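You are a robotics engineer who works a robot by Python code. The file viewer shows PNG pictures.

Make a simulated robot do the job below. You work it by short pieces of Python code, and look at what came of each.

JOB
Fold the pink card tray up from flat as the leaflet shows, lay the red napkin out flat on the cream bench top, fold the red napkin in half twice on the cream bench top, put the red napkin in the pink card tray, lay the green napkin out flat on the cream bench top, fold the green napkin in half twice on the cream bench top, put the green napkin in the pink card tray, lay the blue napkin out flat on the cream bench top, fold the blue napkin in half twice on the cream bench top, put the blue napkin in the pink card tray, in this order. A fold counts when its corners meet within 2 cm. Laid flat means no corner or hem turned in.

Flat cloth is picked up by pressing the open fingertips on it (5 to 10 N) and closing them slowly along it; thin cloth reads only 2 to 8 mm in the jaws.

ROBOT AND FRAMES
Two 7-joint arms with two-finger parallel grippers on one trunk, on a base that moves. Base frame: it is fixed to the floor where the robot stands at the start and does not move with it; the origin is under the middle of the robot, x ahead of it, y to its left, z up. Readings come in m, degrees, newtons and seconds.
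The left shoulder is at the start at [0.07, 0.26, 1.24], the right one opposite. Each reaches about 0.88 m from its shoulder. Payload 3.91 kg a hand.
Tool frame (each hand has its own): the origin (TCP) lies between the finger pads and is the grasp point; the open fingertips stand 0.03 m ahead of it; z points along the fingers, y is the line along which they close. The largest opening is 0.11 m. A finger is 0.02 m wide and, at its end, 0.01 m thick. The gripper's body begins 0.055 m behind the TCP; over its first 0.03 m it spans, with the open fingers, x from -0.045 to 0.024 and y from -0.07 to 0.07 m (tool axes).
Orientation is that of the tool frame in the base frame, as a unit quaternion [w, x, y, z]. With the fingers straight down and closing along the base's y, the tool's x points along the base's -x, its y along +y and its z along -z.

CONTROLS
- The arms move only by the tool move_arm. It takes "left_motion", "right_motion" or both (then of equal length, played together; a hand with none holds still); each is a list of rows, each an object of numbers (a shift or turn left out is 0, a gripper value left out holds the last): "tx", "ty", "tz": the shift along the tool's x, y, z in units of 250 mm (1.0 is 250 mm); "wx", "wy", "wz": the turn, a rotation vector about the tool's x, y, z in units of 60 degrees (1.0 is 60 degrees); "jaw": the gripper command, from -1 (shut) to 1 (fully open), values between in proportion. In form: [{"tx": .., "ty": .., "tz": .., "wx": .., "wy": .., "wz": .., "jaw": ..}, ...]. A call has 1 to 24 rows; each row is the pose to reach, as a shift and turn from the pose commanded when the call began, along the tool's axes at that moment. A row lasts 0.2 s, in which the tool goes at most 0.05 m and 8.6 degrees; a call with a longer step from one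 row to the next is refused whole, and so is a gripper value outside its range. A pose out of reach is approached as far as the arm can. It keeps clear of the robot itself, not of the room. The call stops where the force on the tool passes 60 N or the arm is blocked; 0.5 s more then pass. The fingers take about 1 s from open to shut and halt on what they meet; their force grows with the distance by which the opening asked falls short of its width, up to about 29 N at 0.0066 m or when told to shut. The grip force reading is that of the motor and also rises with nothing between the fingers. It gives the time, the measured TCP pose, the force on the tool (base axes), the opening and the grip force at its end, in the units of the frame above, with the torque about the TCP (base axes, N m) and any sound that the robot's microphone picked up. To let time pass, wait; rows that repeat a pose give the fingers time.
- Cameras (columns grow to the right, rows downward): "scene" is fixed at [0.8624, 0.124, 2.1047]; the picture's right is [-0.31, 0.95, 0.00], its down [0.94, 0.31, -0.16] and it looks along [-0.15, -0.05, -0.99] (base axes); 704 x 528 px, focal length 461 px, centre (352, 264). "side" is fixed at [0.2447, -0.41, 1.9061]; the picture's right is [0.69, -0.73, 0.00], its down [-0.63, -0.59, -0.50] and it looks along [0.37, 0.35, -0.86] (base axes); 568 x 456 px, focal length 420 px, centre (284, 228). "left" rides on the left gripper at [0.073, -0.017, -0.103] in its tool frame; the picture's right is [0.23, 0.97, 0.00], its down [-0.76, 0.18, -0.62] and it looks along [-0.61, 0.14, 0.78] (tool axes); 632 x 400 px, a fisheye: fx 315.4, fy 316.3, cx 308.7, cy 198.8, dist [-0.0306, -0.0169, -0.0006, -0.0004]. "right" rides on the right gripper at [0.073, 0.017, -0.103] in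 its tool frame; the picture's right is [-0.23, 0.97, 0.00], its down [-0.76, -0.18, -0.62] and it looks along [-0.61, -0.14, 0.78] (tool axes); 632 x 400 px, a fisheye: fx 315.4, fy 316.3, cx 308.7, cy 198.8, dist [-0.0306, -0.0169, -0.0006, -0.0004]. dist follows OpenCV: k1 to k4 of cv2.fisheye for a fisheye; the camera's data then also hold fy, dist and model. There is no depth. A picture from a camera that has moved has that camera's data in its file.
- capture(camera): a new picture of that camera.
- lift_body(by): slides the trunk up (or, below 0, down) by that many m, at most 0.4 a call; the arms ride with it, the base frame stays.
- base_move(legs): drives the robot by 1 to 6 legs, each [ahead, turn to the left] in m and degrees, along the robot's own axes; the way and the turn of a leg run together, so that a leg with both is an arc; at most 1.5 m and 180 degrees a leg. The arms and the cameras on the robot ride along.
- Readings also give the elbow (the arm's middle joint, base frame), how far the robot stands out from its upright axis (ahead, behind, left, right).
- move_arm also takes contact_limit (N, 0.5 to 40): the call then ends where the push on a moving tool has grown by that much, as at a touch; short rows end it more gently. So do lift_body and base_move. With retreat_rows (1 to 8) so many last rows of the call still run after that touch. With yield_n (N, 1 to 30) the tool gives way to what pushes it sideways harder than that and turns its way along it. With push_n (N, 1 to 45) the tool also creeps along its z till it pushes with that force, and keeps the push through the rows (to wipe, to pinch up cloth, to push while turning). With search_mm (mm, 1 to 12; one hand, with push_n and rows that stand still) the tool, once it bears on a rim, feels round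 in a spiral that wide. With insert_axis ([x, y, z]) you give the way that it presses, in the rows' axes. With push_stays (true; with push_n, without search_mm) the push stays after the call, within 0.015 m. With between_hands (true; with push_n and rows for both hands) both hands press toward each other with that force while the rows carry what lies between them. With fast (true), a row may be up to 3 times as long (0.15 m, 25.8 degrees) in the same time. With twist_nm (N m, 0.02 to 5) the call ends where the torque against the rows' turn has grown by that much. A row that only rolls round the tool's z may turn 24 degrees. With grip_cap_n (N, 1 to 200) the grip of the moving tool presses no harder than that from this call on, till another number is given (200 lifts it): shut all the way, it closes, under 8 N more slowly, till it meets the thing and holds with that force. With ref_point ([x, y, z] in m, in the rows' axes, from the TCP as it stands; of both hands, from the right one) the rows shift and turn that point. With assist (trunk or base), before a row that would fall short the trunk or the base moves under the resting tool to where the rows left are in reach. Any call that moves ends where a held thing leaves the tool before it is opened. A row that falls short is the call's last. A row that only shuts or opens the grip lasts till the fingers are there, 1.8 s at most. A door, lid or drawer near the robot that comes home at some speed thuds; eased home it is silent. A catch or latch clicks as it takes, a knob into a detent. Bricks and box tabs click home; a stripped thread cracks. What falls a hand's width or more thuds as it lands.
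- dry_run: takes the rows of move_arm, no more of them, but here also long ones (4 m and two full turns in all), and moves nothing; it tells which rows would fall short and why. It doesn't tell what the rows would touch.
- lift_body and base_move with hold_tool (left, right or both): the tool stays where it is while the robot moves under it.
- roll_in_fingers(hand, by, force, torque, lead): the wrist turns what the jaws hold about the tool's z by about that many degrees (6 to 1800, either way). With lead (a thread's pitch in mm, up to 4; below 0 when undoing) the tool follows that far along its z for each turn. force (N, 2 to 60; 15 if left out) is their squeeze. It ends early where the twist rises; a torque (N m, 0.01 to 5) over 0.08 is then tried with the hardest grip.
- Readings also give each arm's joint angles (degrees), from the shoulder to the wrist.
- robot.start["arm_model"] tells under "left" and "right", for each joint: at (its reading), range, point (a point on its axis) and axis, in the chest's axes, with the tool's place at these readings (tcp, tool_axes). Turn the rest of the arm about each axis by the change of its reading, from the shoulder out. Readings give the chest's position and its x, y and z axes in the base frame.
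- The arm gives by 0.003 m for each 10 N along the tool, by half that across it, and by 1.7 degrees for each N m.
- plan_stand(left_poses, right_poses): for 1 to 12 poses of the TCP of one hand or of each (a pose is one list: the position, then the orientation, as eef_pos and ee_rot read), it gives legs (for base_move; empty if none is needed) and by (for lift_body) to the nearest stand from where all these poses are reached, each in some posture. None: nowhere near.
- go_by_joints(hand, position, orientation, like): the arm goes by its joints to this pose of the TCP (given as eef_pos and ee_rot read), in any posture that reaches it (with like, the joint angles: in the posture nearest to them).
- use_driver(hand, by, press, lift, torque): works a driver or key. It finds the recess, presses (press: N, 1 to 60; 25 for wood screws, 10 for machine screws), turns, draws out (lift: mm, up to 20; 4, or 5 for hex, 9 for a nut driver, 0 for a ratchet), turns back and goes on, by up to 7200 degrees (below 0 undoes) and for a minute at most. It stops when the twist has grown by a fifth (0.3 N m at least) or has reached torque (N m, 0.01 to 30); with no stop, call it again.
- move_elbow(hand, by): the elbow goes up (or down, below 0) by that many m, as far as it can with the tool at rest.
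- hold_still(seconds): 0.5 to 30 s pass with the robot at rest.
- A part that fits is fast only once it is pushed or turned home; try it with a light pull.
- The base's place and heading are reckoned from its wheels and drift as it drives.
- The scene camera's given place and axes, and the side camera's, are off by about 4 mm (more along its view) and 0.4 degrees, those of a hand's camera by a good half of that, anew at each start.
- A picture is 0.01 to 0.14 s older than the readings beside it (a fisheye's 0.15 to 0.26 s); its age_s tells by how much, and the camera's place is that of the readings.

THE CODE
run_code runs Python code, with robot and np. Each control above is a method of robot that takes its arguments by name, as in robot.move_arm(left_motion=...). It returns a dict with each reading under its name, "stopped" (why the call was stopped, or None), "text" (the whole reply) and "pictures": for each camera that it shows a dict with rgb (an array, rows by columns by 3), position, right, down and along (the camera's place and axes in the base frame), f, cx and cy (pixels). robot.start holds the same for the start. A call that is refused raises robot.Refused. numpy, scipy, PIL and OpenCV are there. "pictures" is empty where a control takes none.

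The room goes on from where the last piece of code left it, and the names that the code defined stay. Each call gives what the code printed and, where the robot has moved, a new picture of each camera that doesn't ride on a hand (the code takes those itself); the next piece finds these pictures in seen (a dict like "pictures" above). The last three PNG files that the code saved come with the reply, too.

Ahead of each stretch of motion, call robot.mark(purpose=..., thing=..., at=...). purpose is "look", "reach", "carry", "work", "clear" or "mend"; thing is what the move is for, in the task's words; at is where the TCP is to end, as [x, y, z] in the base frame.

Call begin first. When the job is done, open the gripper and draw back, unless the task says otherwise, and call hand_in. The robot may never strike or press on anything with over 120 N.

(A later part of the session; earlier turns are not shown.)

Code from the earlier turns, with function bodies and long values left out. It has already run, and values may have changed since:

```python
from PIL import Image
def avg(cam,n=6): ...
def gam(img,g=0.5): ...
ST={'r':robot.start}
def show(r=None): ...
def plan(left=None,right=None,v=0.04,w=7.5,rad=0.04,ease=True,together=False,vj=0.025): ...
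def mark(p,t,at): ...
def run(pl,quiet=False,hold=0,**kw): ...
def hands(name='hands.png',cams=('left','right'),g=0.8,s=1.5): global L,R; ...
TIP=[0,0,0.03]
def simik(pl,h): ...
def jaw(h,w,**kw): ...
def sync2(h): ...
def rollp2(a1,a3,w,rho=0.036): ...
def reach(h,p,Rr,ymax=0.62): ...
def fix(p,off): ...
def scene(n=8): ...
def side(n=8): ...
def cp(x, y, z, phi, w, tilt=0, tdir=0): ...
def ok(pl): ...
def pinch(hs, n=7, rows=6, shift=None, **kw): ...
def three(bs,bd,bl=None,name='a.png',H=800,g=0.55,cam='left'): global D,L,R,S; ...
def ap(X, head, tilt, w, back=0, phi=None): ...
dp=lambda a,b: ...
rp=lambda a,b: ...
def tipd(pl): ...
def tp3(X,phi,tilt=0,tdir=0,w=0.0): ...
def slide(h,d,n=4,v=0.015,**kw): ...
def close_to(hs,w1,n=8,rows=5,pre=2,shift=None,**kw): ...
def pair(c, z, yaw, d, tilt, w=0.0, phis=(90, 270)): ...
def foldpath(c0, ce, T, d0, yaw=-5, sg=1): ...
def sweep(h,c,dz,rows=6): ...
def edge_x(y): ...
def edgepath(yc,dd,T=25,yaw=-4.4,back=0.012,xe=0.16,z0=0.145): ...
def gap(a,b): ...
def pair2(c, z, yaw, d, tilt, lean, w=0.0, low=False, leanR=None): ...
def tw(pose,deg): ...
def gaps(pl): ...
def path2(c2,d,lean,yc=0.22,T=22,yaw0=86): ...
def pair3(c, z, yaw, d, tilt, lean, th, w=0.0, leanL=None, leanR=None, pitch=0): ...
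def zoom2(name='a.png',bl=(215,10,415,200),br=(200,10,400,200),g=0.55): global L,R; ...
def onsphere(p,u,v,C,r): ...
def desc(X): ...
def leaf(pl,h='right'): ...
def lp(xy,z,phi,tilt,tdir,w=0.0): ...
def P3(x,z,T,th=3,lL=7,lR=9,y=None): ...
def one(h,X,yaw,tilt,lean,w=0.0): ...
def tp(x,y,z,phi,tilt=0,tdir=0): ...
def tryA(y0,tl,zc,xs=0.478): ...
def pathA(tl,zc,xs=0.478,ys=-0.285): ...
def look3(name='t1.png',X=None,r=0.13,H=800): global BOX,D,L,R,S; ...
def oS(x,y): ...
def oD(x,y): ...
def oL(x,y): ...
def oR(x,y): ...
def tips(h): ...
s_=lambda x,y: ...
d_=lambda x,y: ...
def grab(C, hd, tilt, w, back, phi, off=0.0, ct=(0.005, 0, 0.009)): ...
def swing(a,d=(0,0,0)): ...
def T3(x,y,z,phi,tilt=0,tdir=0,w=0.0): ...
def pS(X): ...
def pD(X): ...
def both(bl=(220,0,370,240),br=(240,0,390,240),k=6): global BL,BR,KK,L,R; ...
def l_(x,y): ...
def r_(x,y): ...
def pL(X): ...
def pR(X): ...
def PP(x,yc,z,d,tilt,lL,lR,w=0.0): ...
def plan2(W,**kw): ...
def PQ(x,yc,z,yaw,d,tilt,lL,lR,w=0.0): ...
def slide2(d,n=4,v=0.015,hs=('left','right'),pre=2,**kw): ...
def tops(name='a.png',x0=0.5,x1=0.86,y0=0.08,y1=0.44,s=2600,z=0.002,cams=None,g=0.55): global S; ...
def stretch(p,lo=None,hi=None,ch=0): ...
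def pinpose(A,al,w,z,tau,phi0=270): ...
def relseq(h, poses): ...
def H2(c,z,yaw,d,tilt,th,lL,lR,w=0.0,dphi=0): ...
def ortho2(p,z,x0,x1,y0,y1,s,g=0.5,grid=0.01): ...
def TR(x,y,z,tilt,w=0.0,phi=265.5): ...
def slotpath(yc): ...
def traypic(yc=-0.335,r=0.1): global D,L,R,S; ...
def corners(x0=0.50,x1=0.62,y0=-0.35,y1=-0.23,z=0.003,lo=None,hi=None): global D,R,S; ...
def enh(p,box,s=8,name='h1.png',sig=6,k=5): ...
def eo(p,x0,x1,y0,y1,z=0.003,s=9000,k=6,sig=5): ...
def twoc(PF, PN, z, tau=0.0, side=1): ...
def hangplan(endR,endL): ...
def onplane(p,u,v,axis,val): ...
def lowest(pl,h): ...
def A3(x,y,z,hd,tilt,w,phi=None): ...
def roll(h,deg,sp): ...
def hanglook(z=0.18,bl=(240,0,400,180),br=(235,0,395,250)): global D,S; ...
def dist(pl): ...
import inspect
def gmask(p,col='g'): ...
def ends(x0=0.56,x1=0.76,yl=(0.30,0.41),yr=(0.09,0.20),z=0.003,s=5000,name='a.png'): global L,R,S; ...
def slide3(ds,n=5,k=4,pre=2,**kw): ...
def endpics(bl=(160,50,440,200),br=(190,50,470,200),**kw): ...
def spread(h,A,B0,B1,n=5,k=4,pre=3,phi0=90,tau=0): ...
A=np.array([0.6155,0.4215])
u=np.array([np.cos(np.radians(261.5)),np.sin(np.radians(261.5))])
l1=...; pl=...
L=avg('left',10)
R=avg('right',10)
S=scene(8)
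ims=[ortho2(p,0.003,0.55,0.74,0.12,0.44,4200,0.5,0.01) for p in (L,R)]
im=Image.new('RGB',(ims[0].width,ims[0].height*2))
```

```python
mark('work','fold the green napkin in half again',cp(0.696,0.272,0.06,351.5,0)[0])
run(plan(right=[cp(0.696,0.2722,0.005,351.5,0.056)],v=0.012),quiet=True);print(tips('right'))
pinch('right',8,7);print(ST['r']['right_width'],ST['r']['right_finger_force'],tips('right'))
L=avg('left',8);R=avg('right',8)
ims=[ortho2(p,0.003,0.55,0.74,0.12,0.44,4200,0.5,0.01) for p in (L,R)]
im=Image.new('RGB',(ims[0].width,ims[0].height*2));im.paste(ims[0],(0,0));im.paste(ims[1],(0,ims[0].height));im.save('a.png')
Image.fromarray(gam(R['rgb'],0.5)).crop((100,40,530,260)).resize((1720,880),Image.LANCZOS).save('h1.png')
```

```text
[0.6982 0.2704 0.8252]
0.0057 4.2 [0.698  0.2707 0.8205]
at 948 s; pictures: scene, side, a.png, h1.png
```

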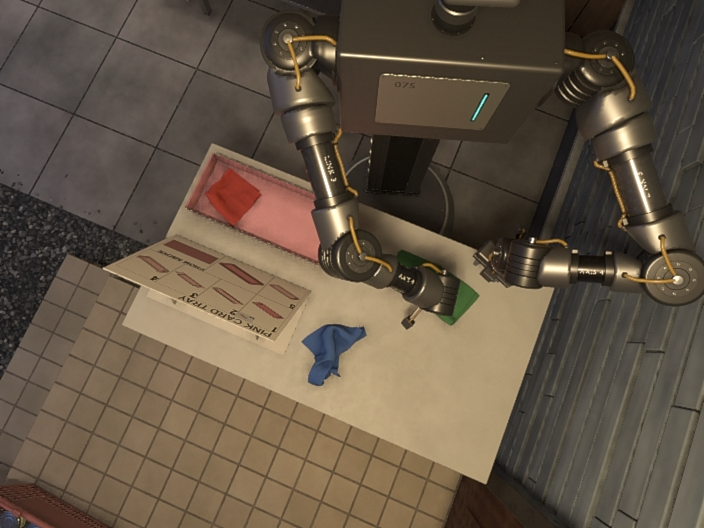

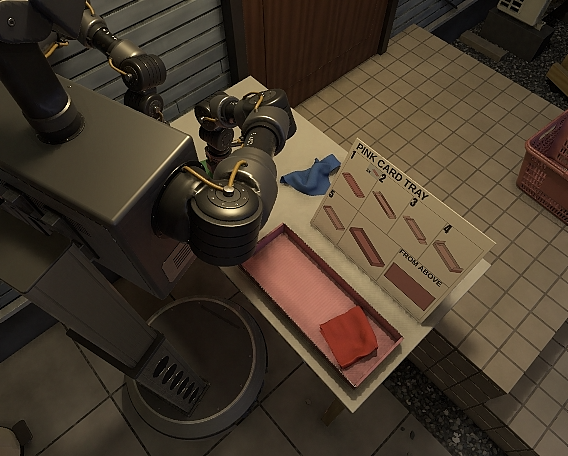

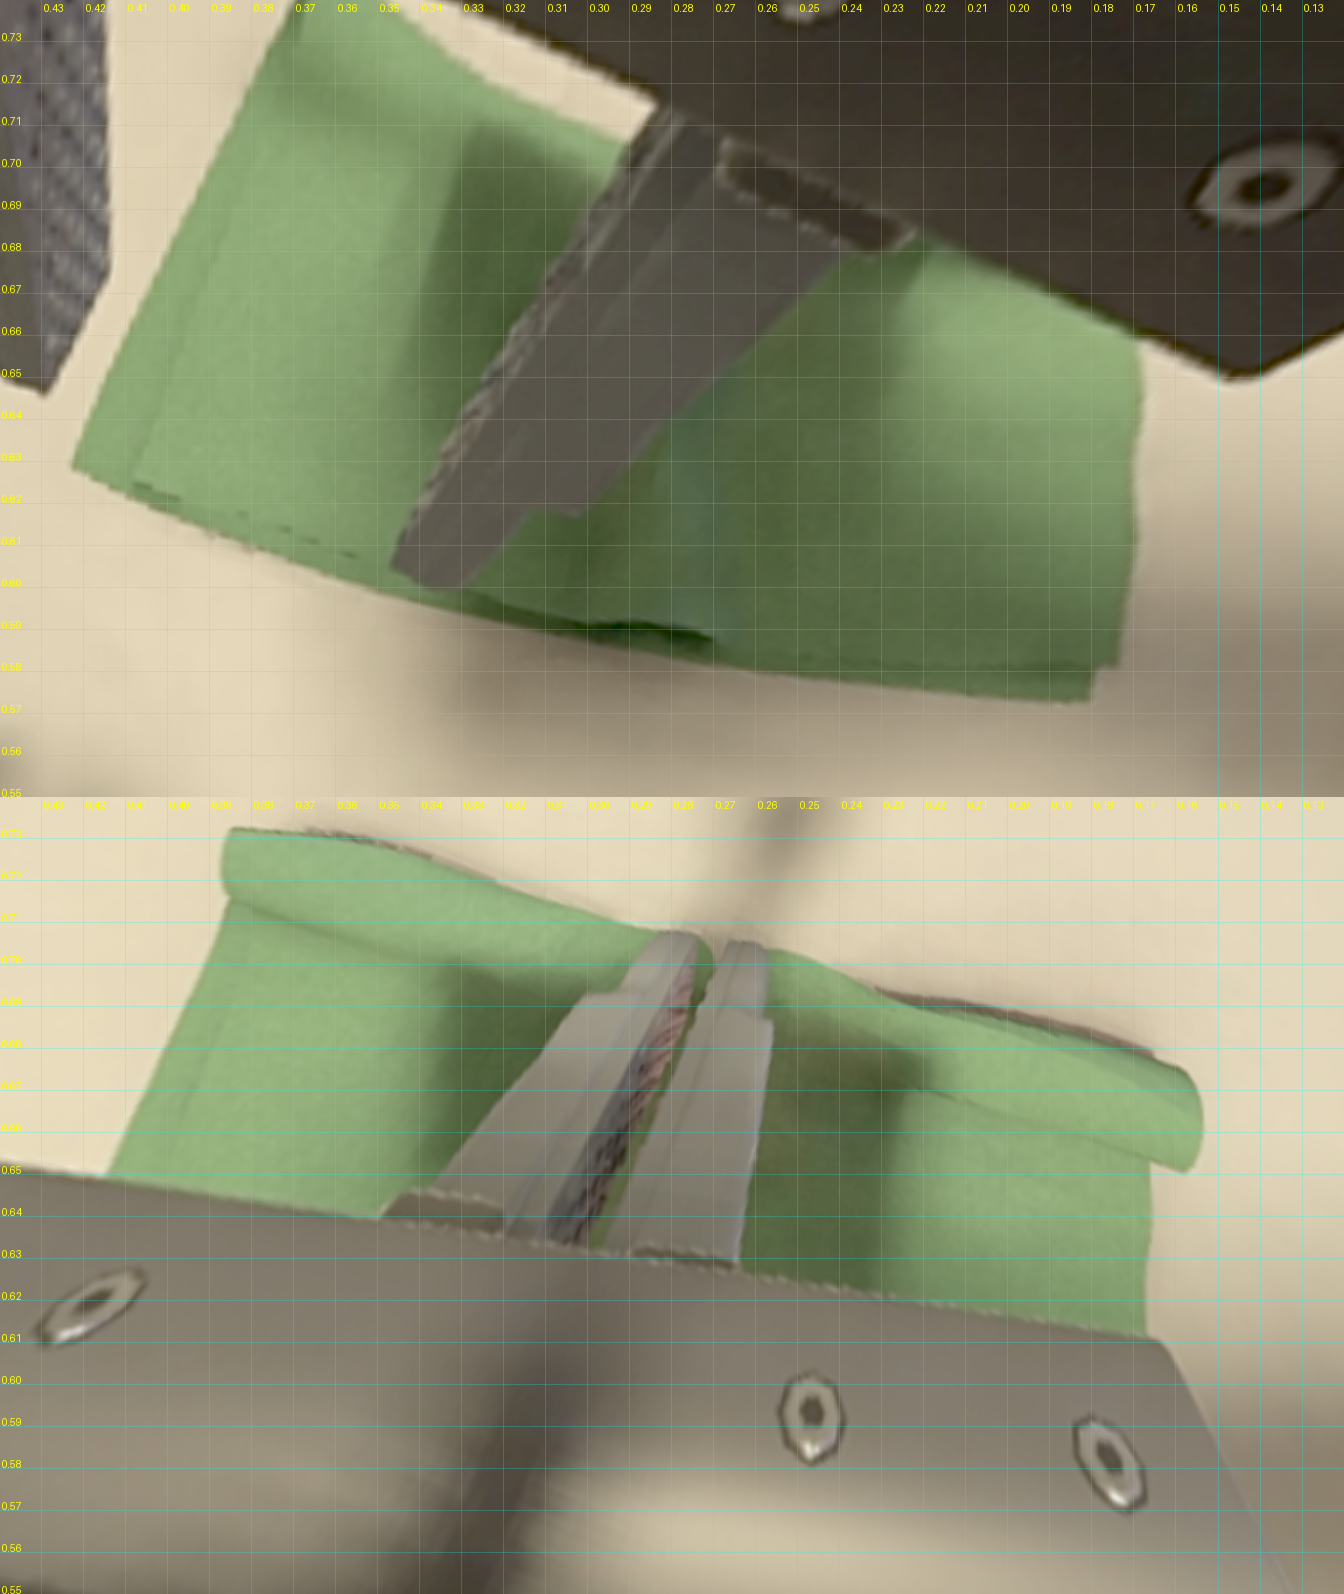

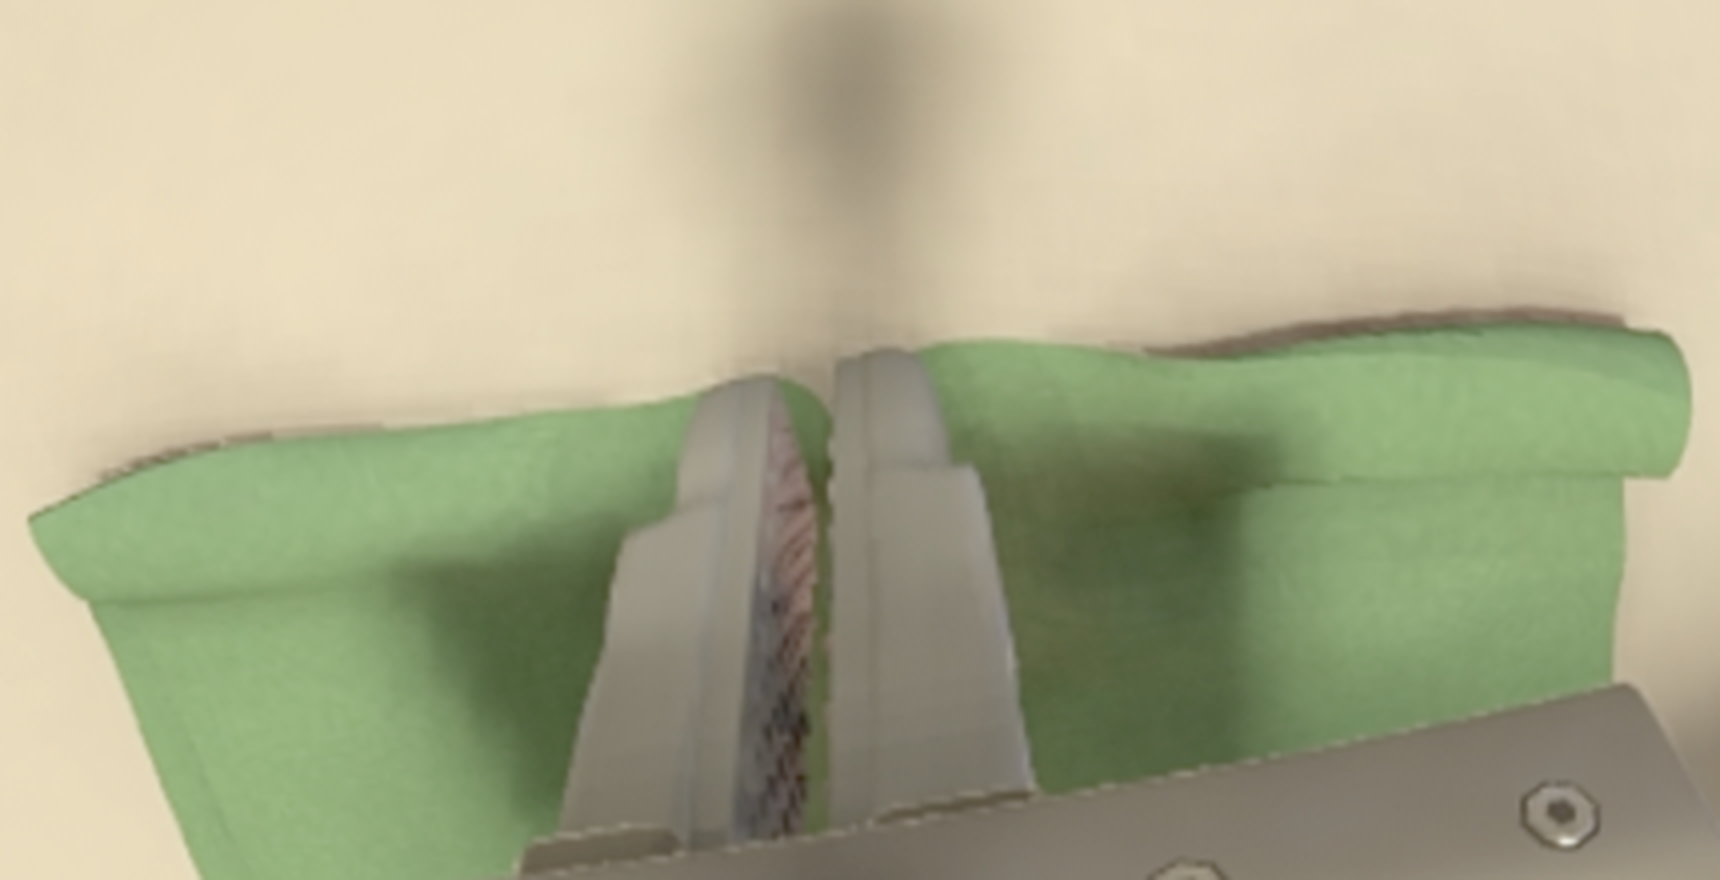

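```python
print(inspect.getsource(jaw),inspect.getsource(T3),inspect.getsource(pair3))
jaw('right',0,grip_cap_n=25);print(ST['r']['right_width'],ST['r']['right_finger_force'])
sync2('right')
r1=T3(0.6965,0.269,0.06,350,18,170);l1=T3(0.593,0.2915,0.09,158.5,5,-16.5,0.065)
pl=plan(left=[T3(0.585,0.36,0.105,153,2,0,0.06),l1],right=[T3(0.6975,0.2707,0.035,351.5,12,171.5),r1],v=0.022,w=5,together=True)
print(gaps(pl),leaf(pl),simik(pl,'left')[0].max())
if ok(pl) and gaps(pl)>=0.019:
    mark('work','fold the green napkin in half again',r1[0]);run(pl,grip_cap_n=200)
    hands('h1.png',s=2,g=0.55);print(tips('right'),tips('left'))
```

```text
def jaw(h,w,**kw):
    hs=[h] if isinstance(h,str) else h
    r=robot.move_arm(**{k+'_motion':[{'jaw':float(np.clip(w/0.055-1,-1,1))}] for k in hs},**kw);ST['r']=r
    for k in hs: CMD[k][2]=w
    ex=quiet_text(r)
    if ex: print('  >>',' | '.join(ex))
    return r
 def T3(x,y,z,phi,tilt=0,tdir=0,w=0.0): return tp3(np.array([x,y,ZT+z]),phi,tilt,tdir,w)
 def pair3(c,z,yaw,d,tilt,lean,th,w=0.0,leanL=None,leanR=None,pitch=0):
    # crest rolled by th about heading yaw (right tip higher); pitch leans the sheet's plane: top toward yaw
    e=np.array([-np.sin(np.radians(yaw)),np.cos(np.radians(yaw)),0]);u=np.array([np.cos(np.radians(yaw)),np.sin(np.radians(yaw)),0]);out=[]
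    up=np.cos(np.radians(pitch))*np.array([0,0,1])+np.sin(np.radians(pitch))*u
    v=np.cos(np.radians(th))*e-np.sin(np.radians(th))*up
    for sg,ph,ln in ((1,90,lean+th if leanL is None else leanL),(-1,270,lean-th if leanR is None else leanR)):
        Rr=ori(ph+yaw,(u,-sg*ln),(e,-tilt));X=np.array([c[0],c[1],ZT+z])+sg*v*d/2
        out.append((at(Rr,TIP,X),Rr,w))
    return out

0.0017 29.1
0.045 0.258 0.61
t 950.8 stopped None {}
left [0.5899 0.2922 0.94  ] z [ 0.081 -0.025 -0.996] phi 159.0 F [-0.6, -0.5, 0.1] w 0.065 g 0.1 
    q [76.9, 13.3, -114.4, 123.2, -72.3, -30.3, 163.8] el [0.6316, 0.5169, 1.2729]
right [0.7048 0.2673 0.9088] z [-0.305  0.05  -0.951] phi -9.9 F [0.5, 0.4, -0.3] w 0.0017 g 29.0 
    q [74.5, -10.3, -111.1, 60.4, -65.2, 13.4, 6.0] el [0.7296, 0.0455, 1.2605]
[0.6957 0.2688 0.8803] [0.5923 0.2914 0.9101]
at 951 s; pictures: scene, side, h1.png
```

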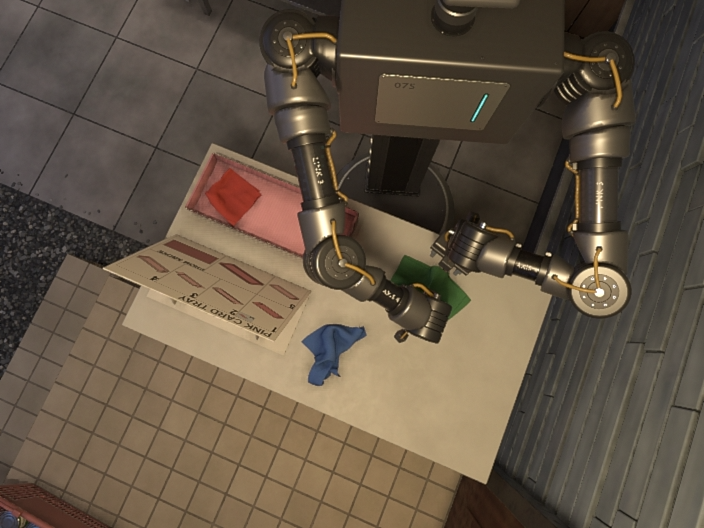

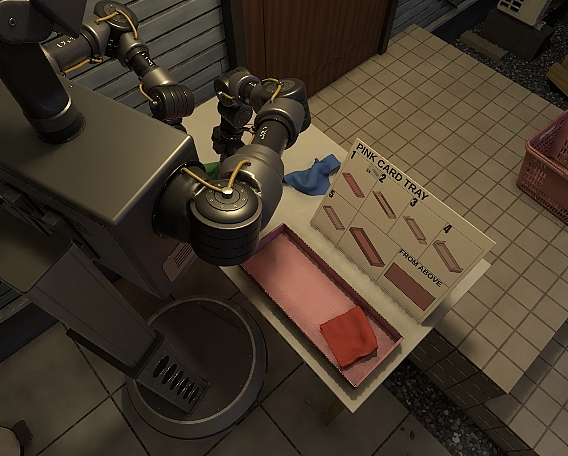

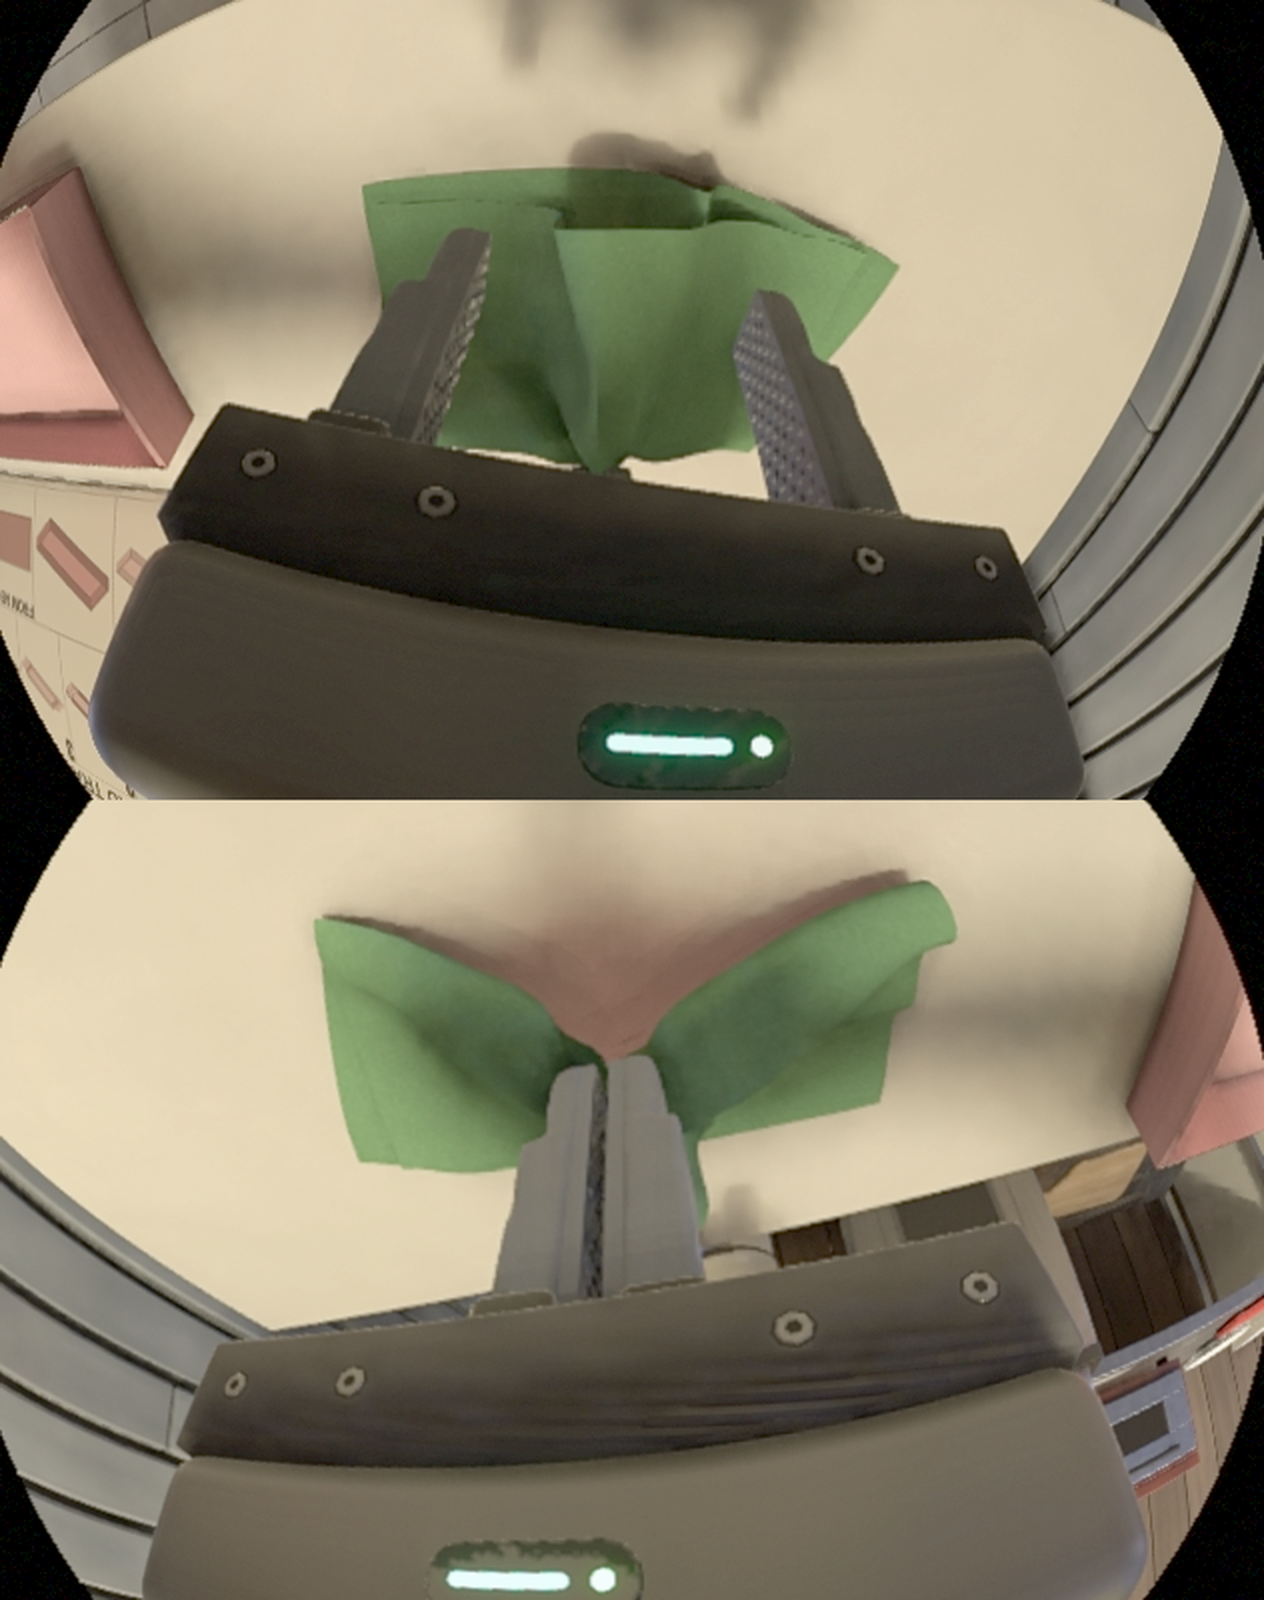

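```python
L=avg('left',12);R=avg('right',12);S=scene(10);D=side(8)
Image.fromarray(gam(L['rgb'],0.5)).crop((170,55,460,250)).resize((1885,1267),Image.LANCZOS).save('h1.png')
Image.fromarray(gam(R['rgb'],0.42)).crop((145,25,490,220)).resize((1897,1072),Image.LANCZOS).save('b.png')
ortho2(S,0.003,0.55,0.78,0.13,0.43,4500,0.55,0.01).save('c.png')
```

```text
at 951 s; pictures: h1.png, b.png, c.png
```

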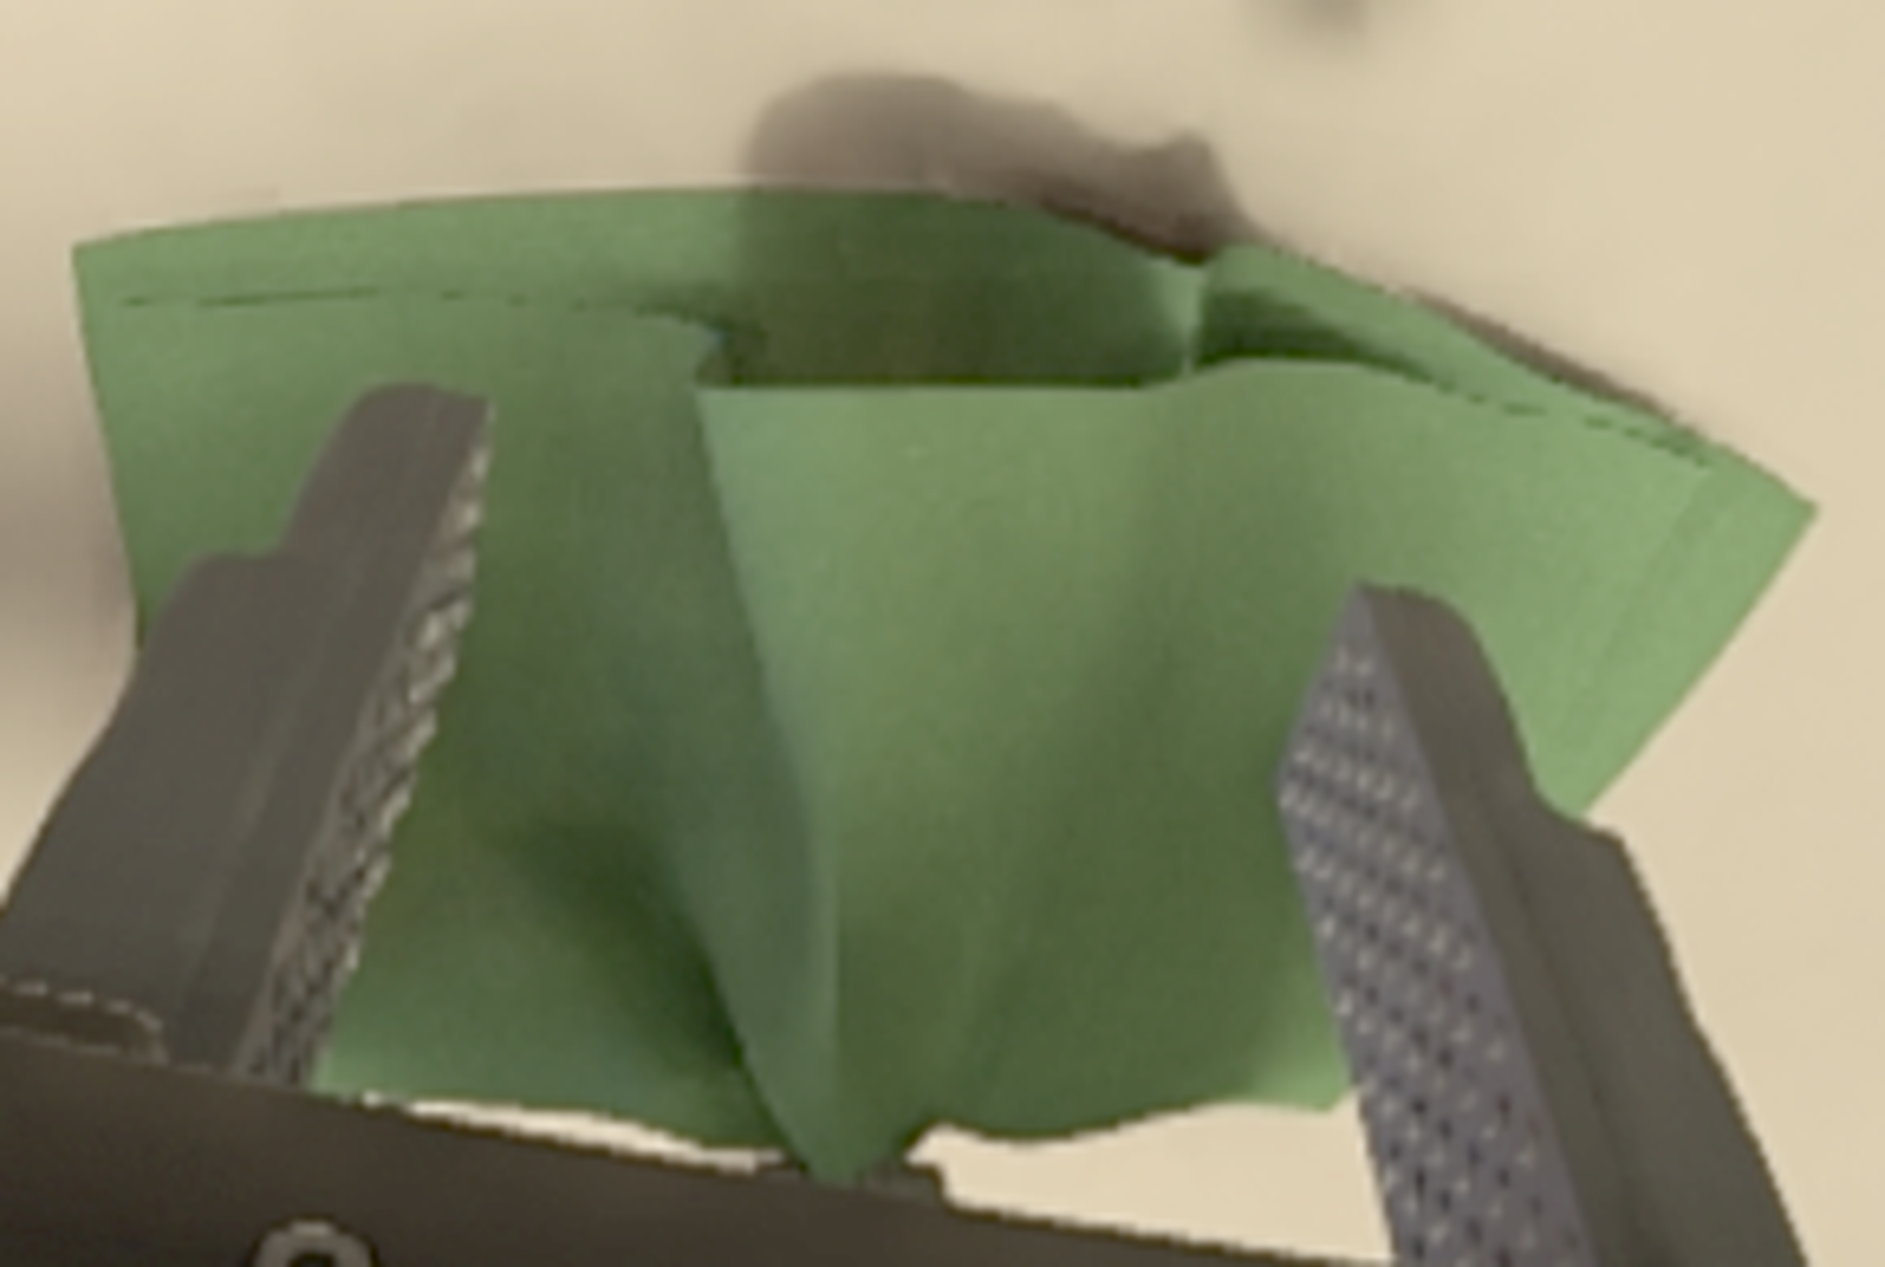

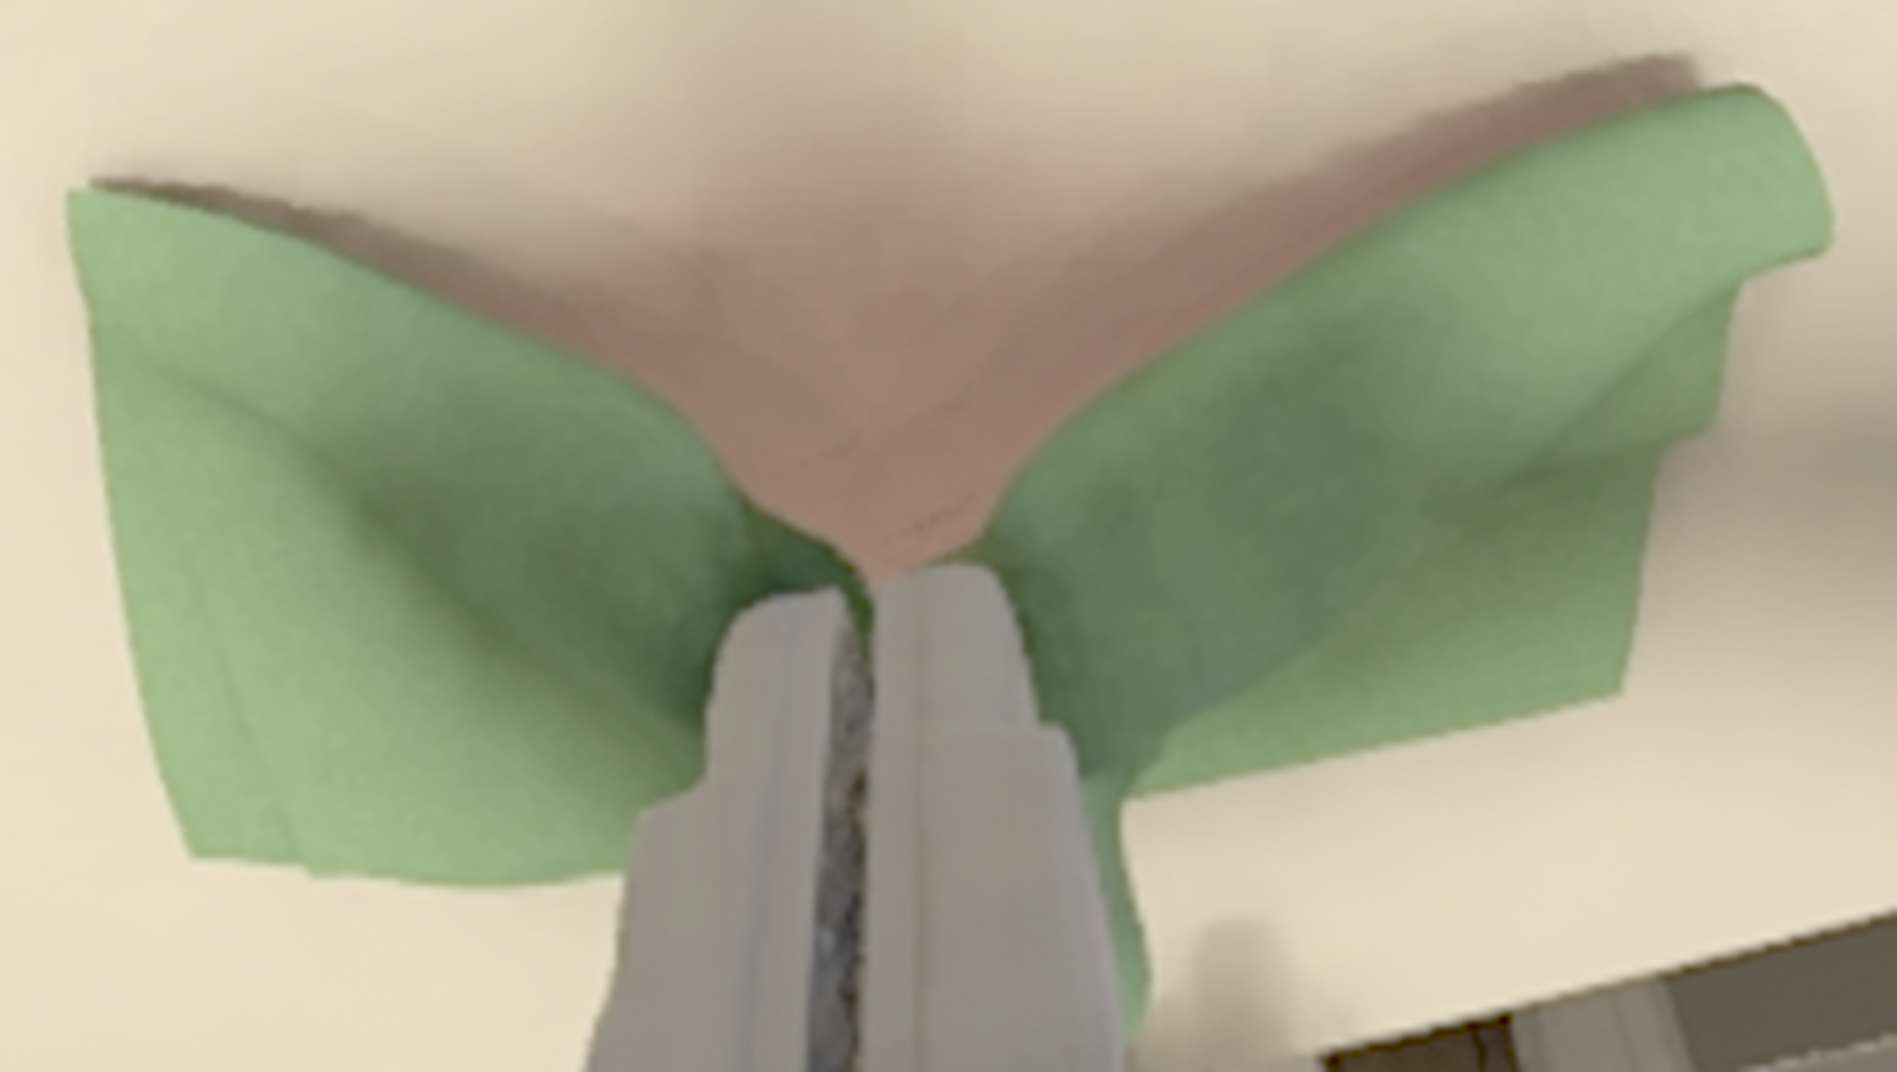

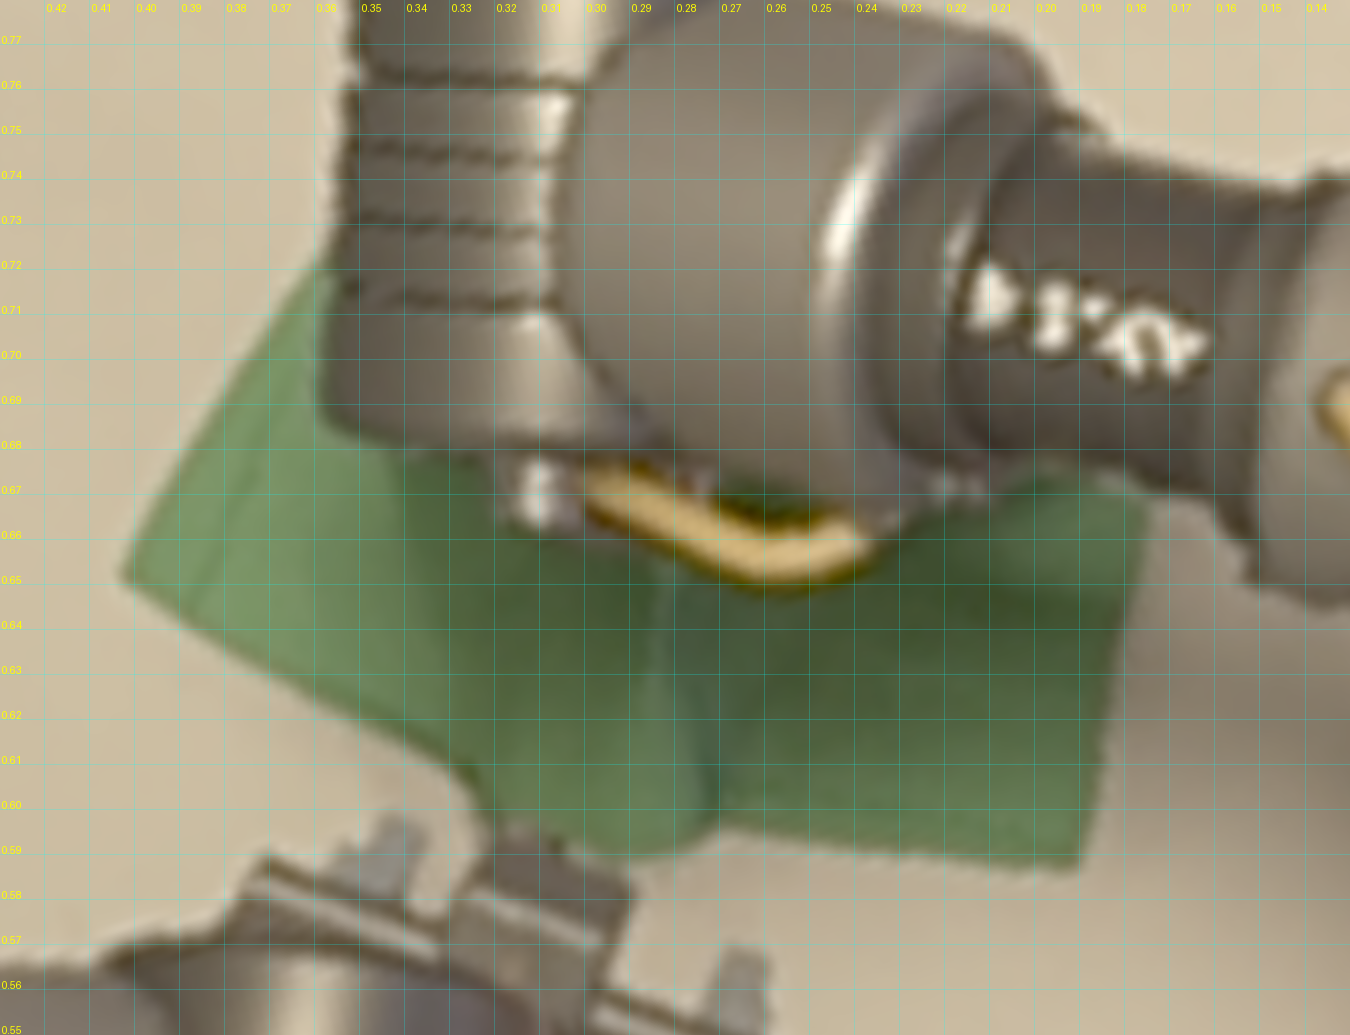

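```python
r1=cp(0.698,0.2712,0.004,351.5,0.0);l1=cp(0.60,0.385,0.10,150,0.06)
pl=plan(left=[T3(0.59,0.34,0.10,154,2,0,0.06),l1],right=[T3(0.697,0.2707,0.035,351.5,12,171.5),r1],v=0.02,w=5,together=True)
print(gaps(pl),leaf(pl),simik(pl,'left')[0].max())
if ok(pl) and gaps(pl)>=0.019:
    mark('mend','green napkin',r1[0]);run(pl,quiet=True)
    close_to('right',0.060,8,6,pre=3);show()
    L=avg('left',8);R=avg('right',8)
    ims=[ortho2(p,0.003,0.55,0.76,0.12,0.44,4200,0.5,0.01) for p in (L,R)]
    im=Image.new('RGB',(ims[0].width,ims[0].height*2));im.paste(ims[0],(0,0));im.paste(ims[1],(0,ims[0].height));im.save('a.png')
    hands('h1.png',s=2,g=0.55)
```

```text
0.037 0.259 0.6
t 955.0 stopped None {}
left [0.5982 0.3844 0.9501] z [ 0.001 -0.004 -1.   ] phi 150.2 F [-0.1, 0.1, 0.6] w 0.0597 g 0.1 
    q [79.9, 28.3, -114.7, 121.6, -68.3, -22.7, 137.5] el [0.5856, 0.6066, 1.3013]
right [0.6972 0.2723 0.8514] z [ 0.006 -0.    -1.   ] phi -8.5 F [-0.8, 0.3, 7.6] w 0.0592 g 0.0 
    q [69.3, -15.3, -118.3, 61.8, -61.0, -7.7, 12.0] el [0.6991, 0.0675, 1.2343]
at 955 s; pictures: scene, side, a.png, h1.png
```

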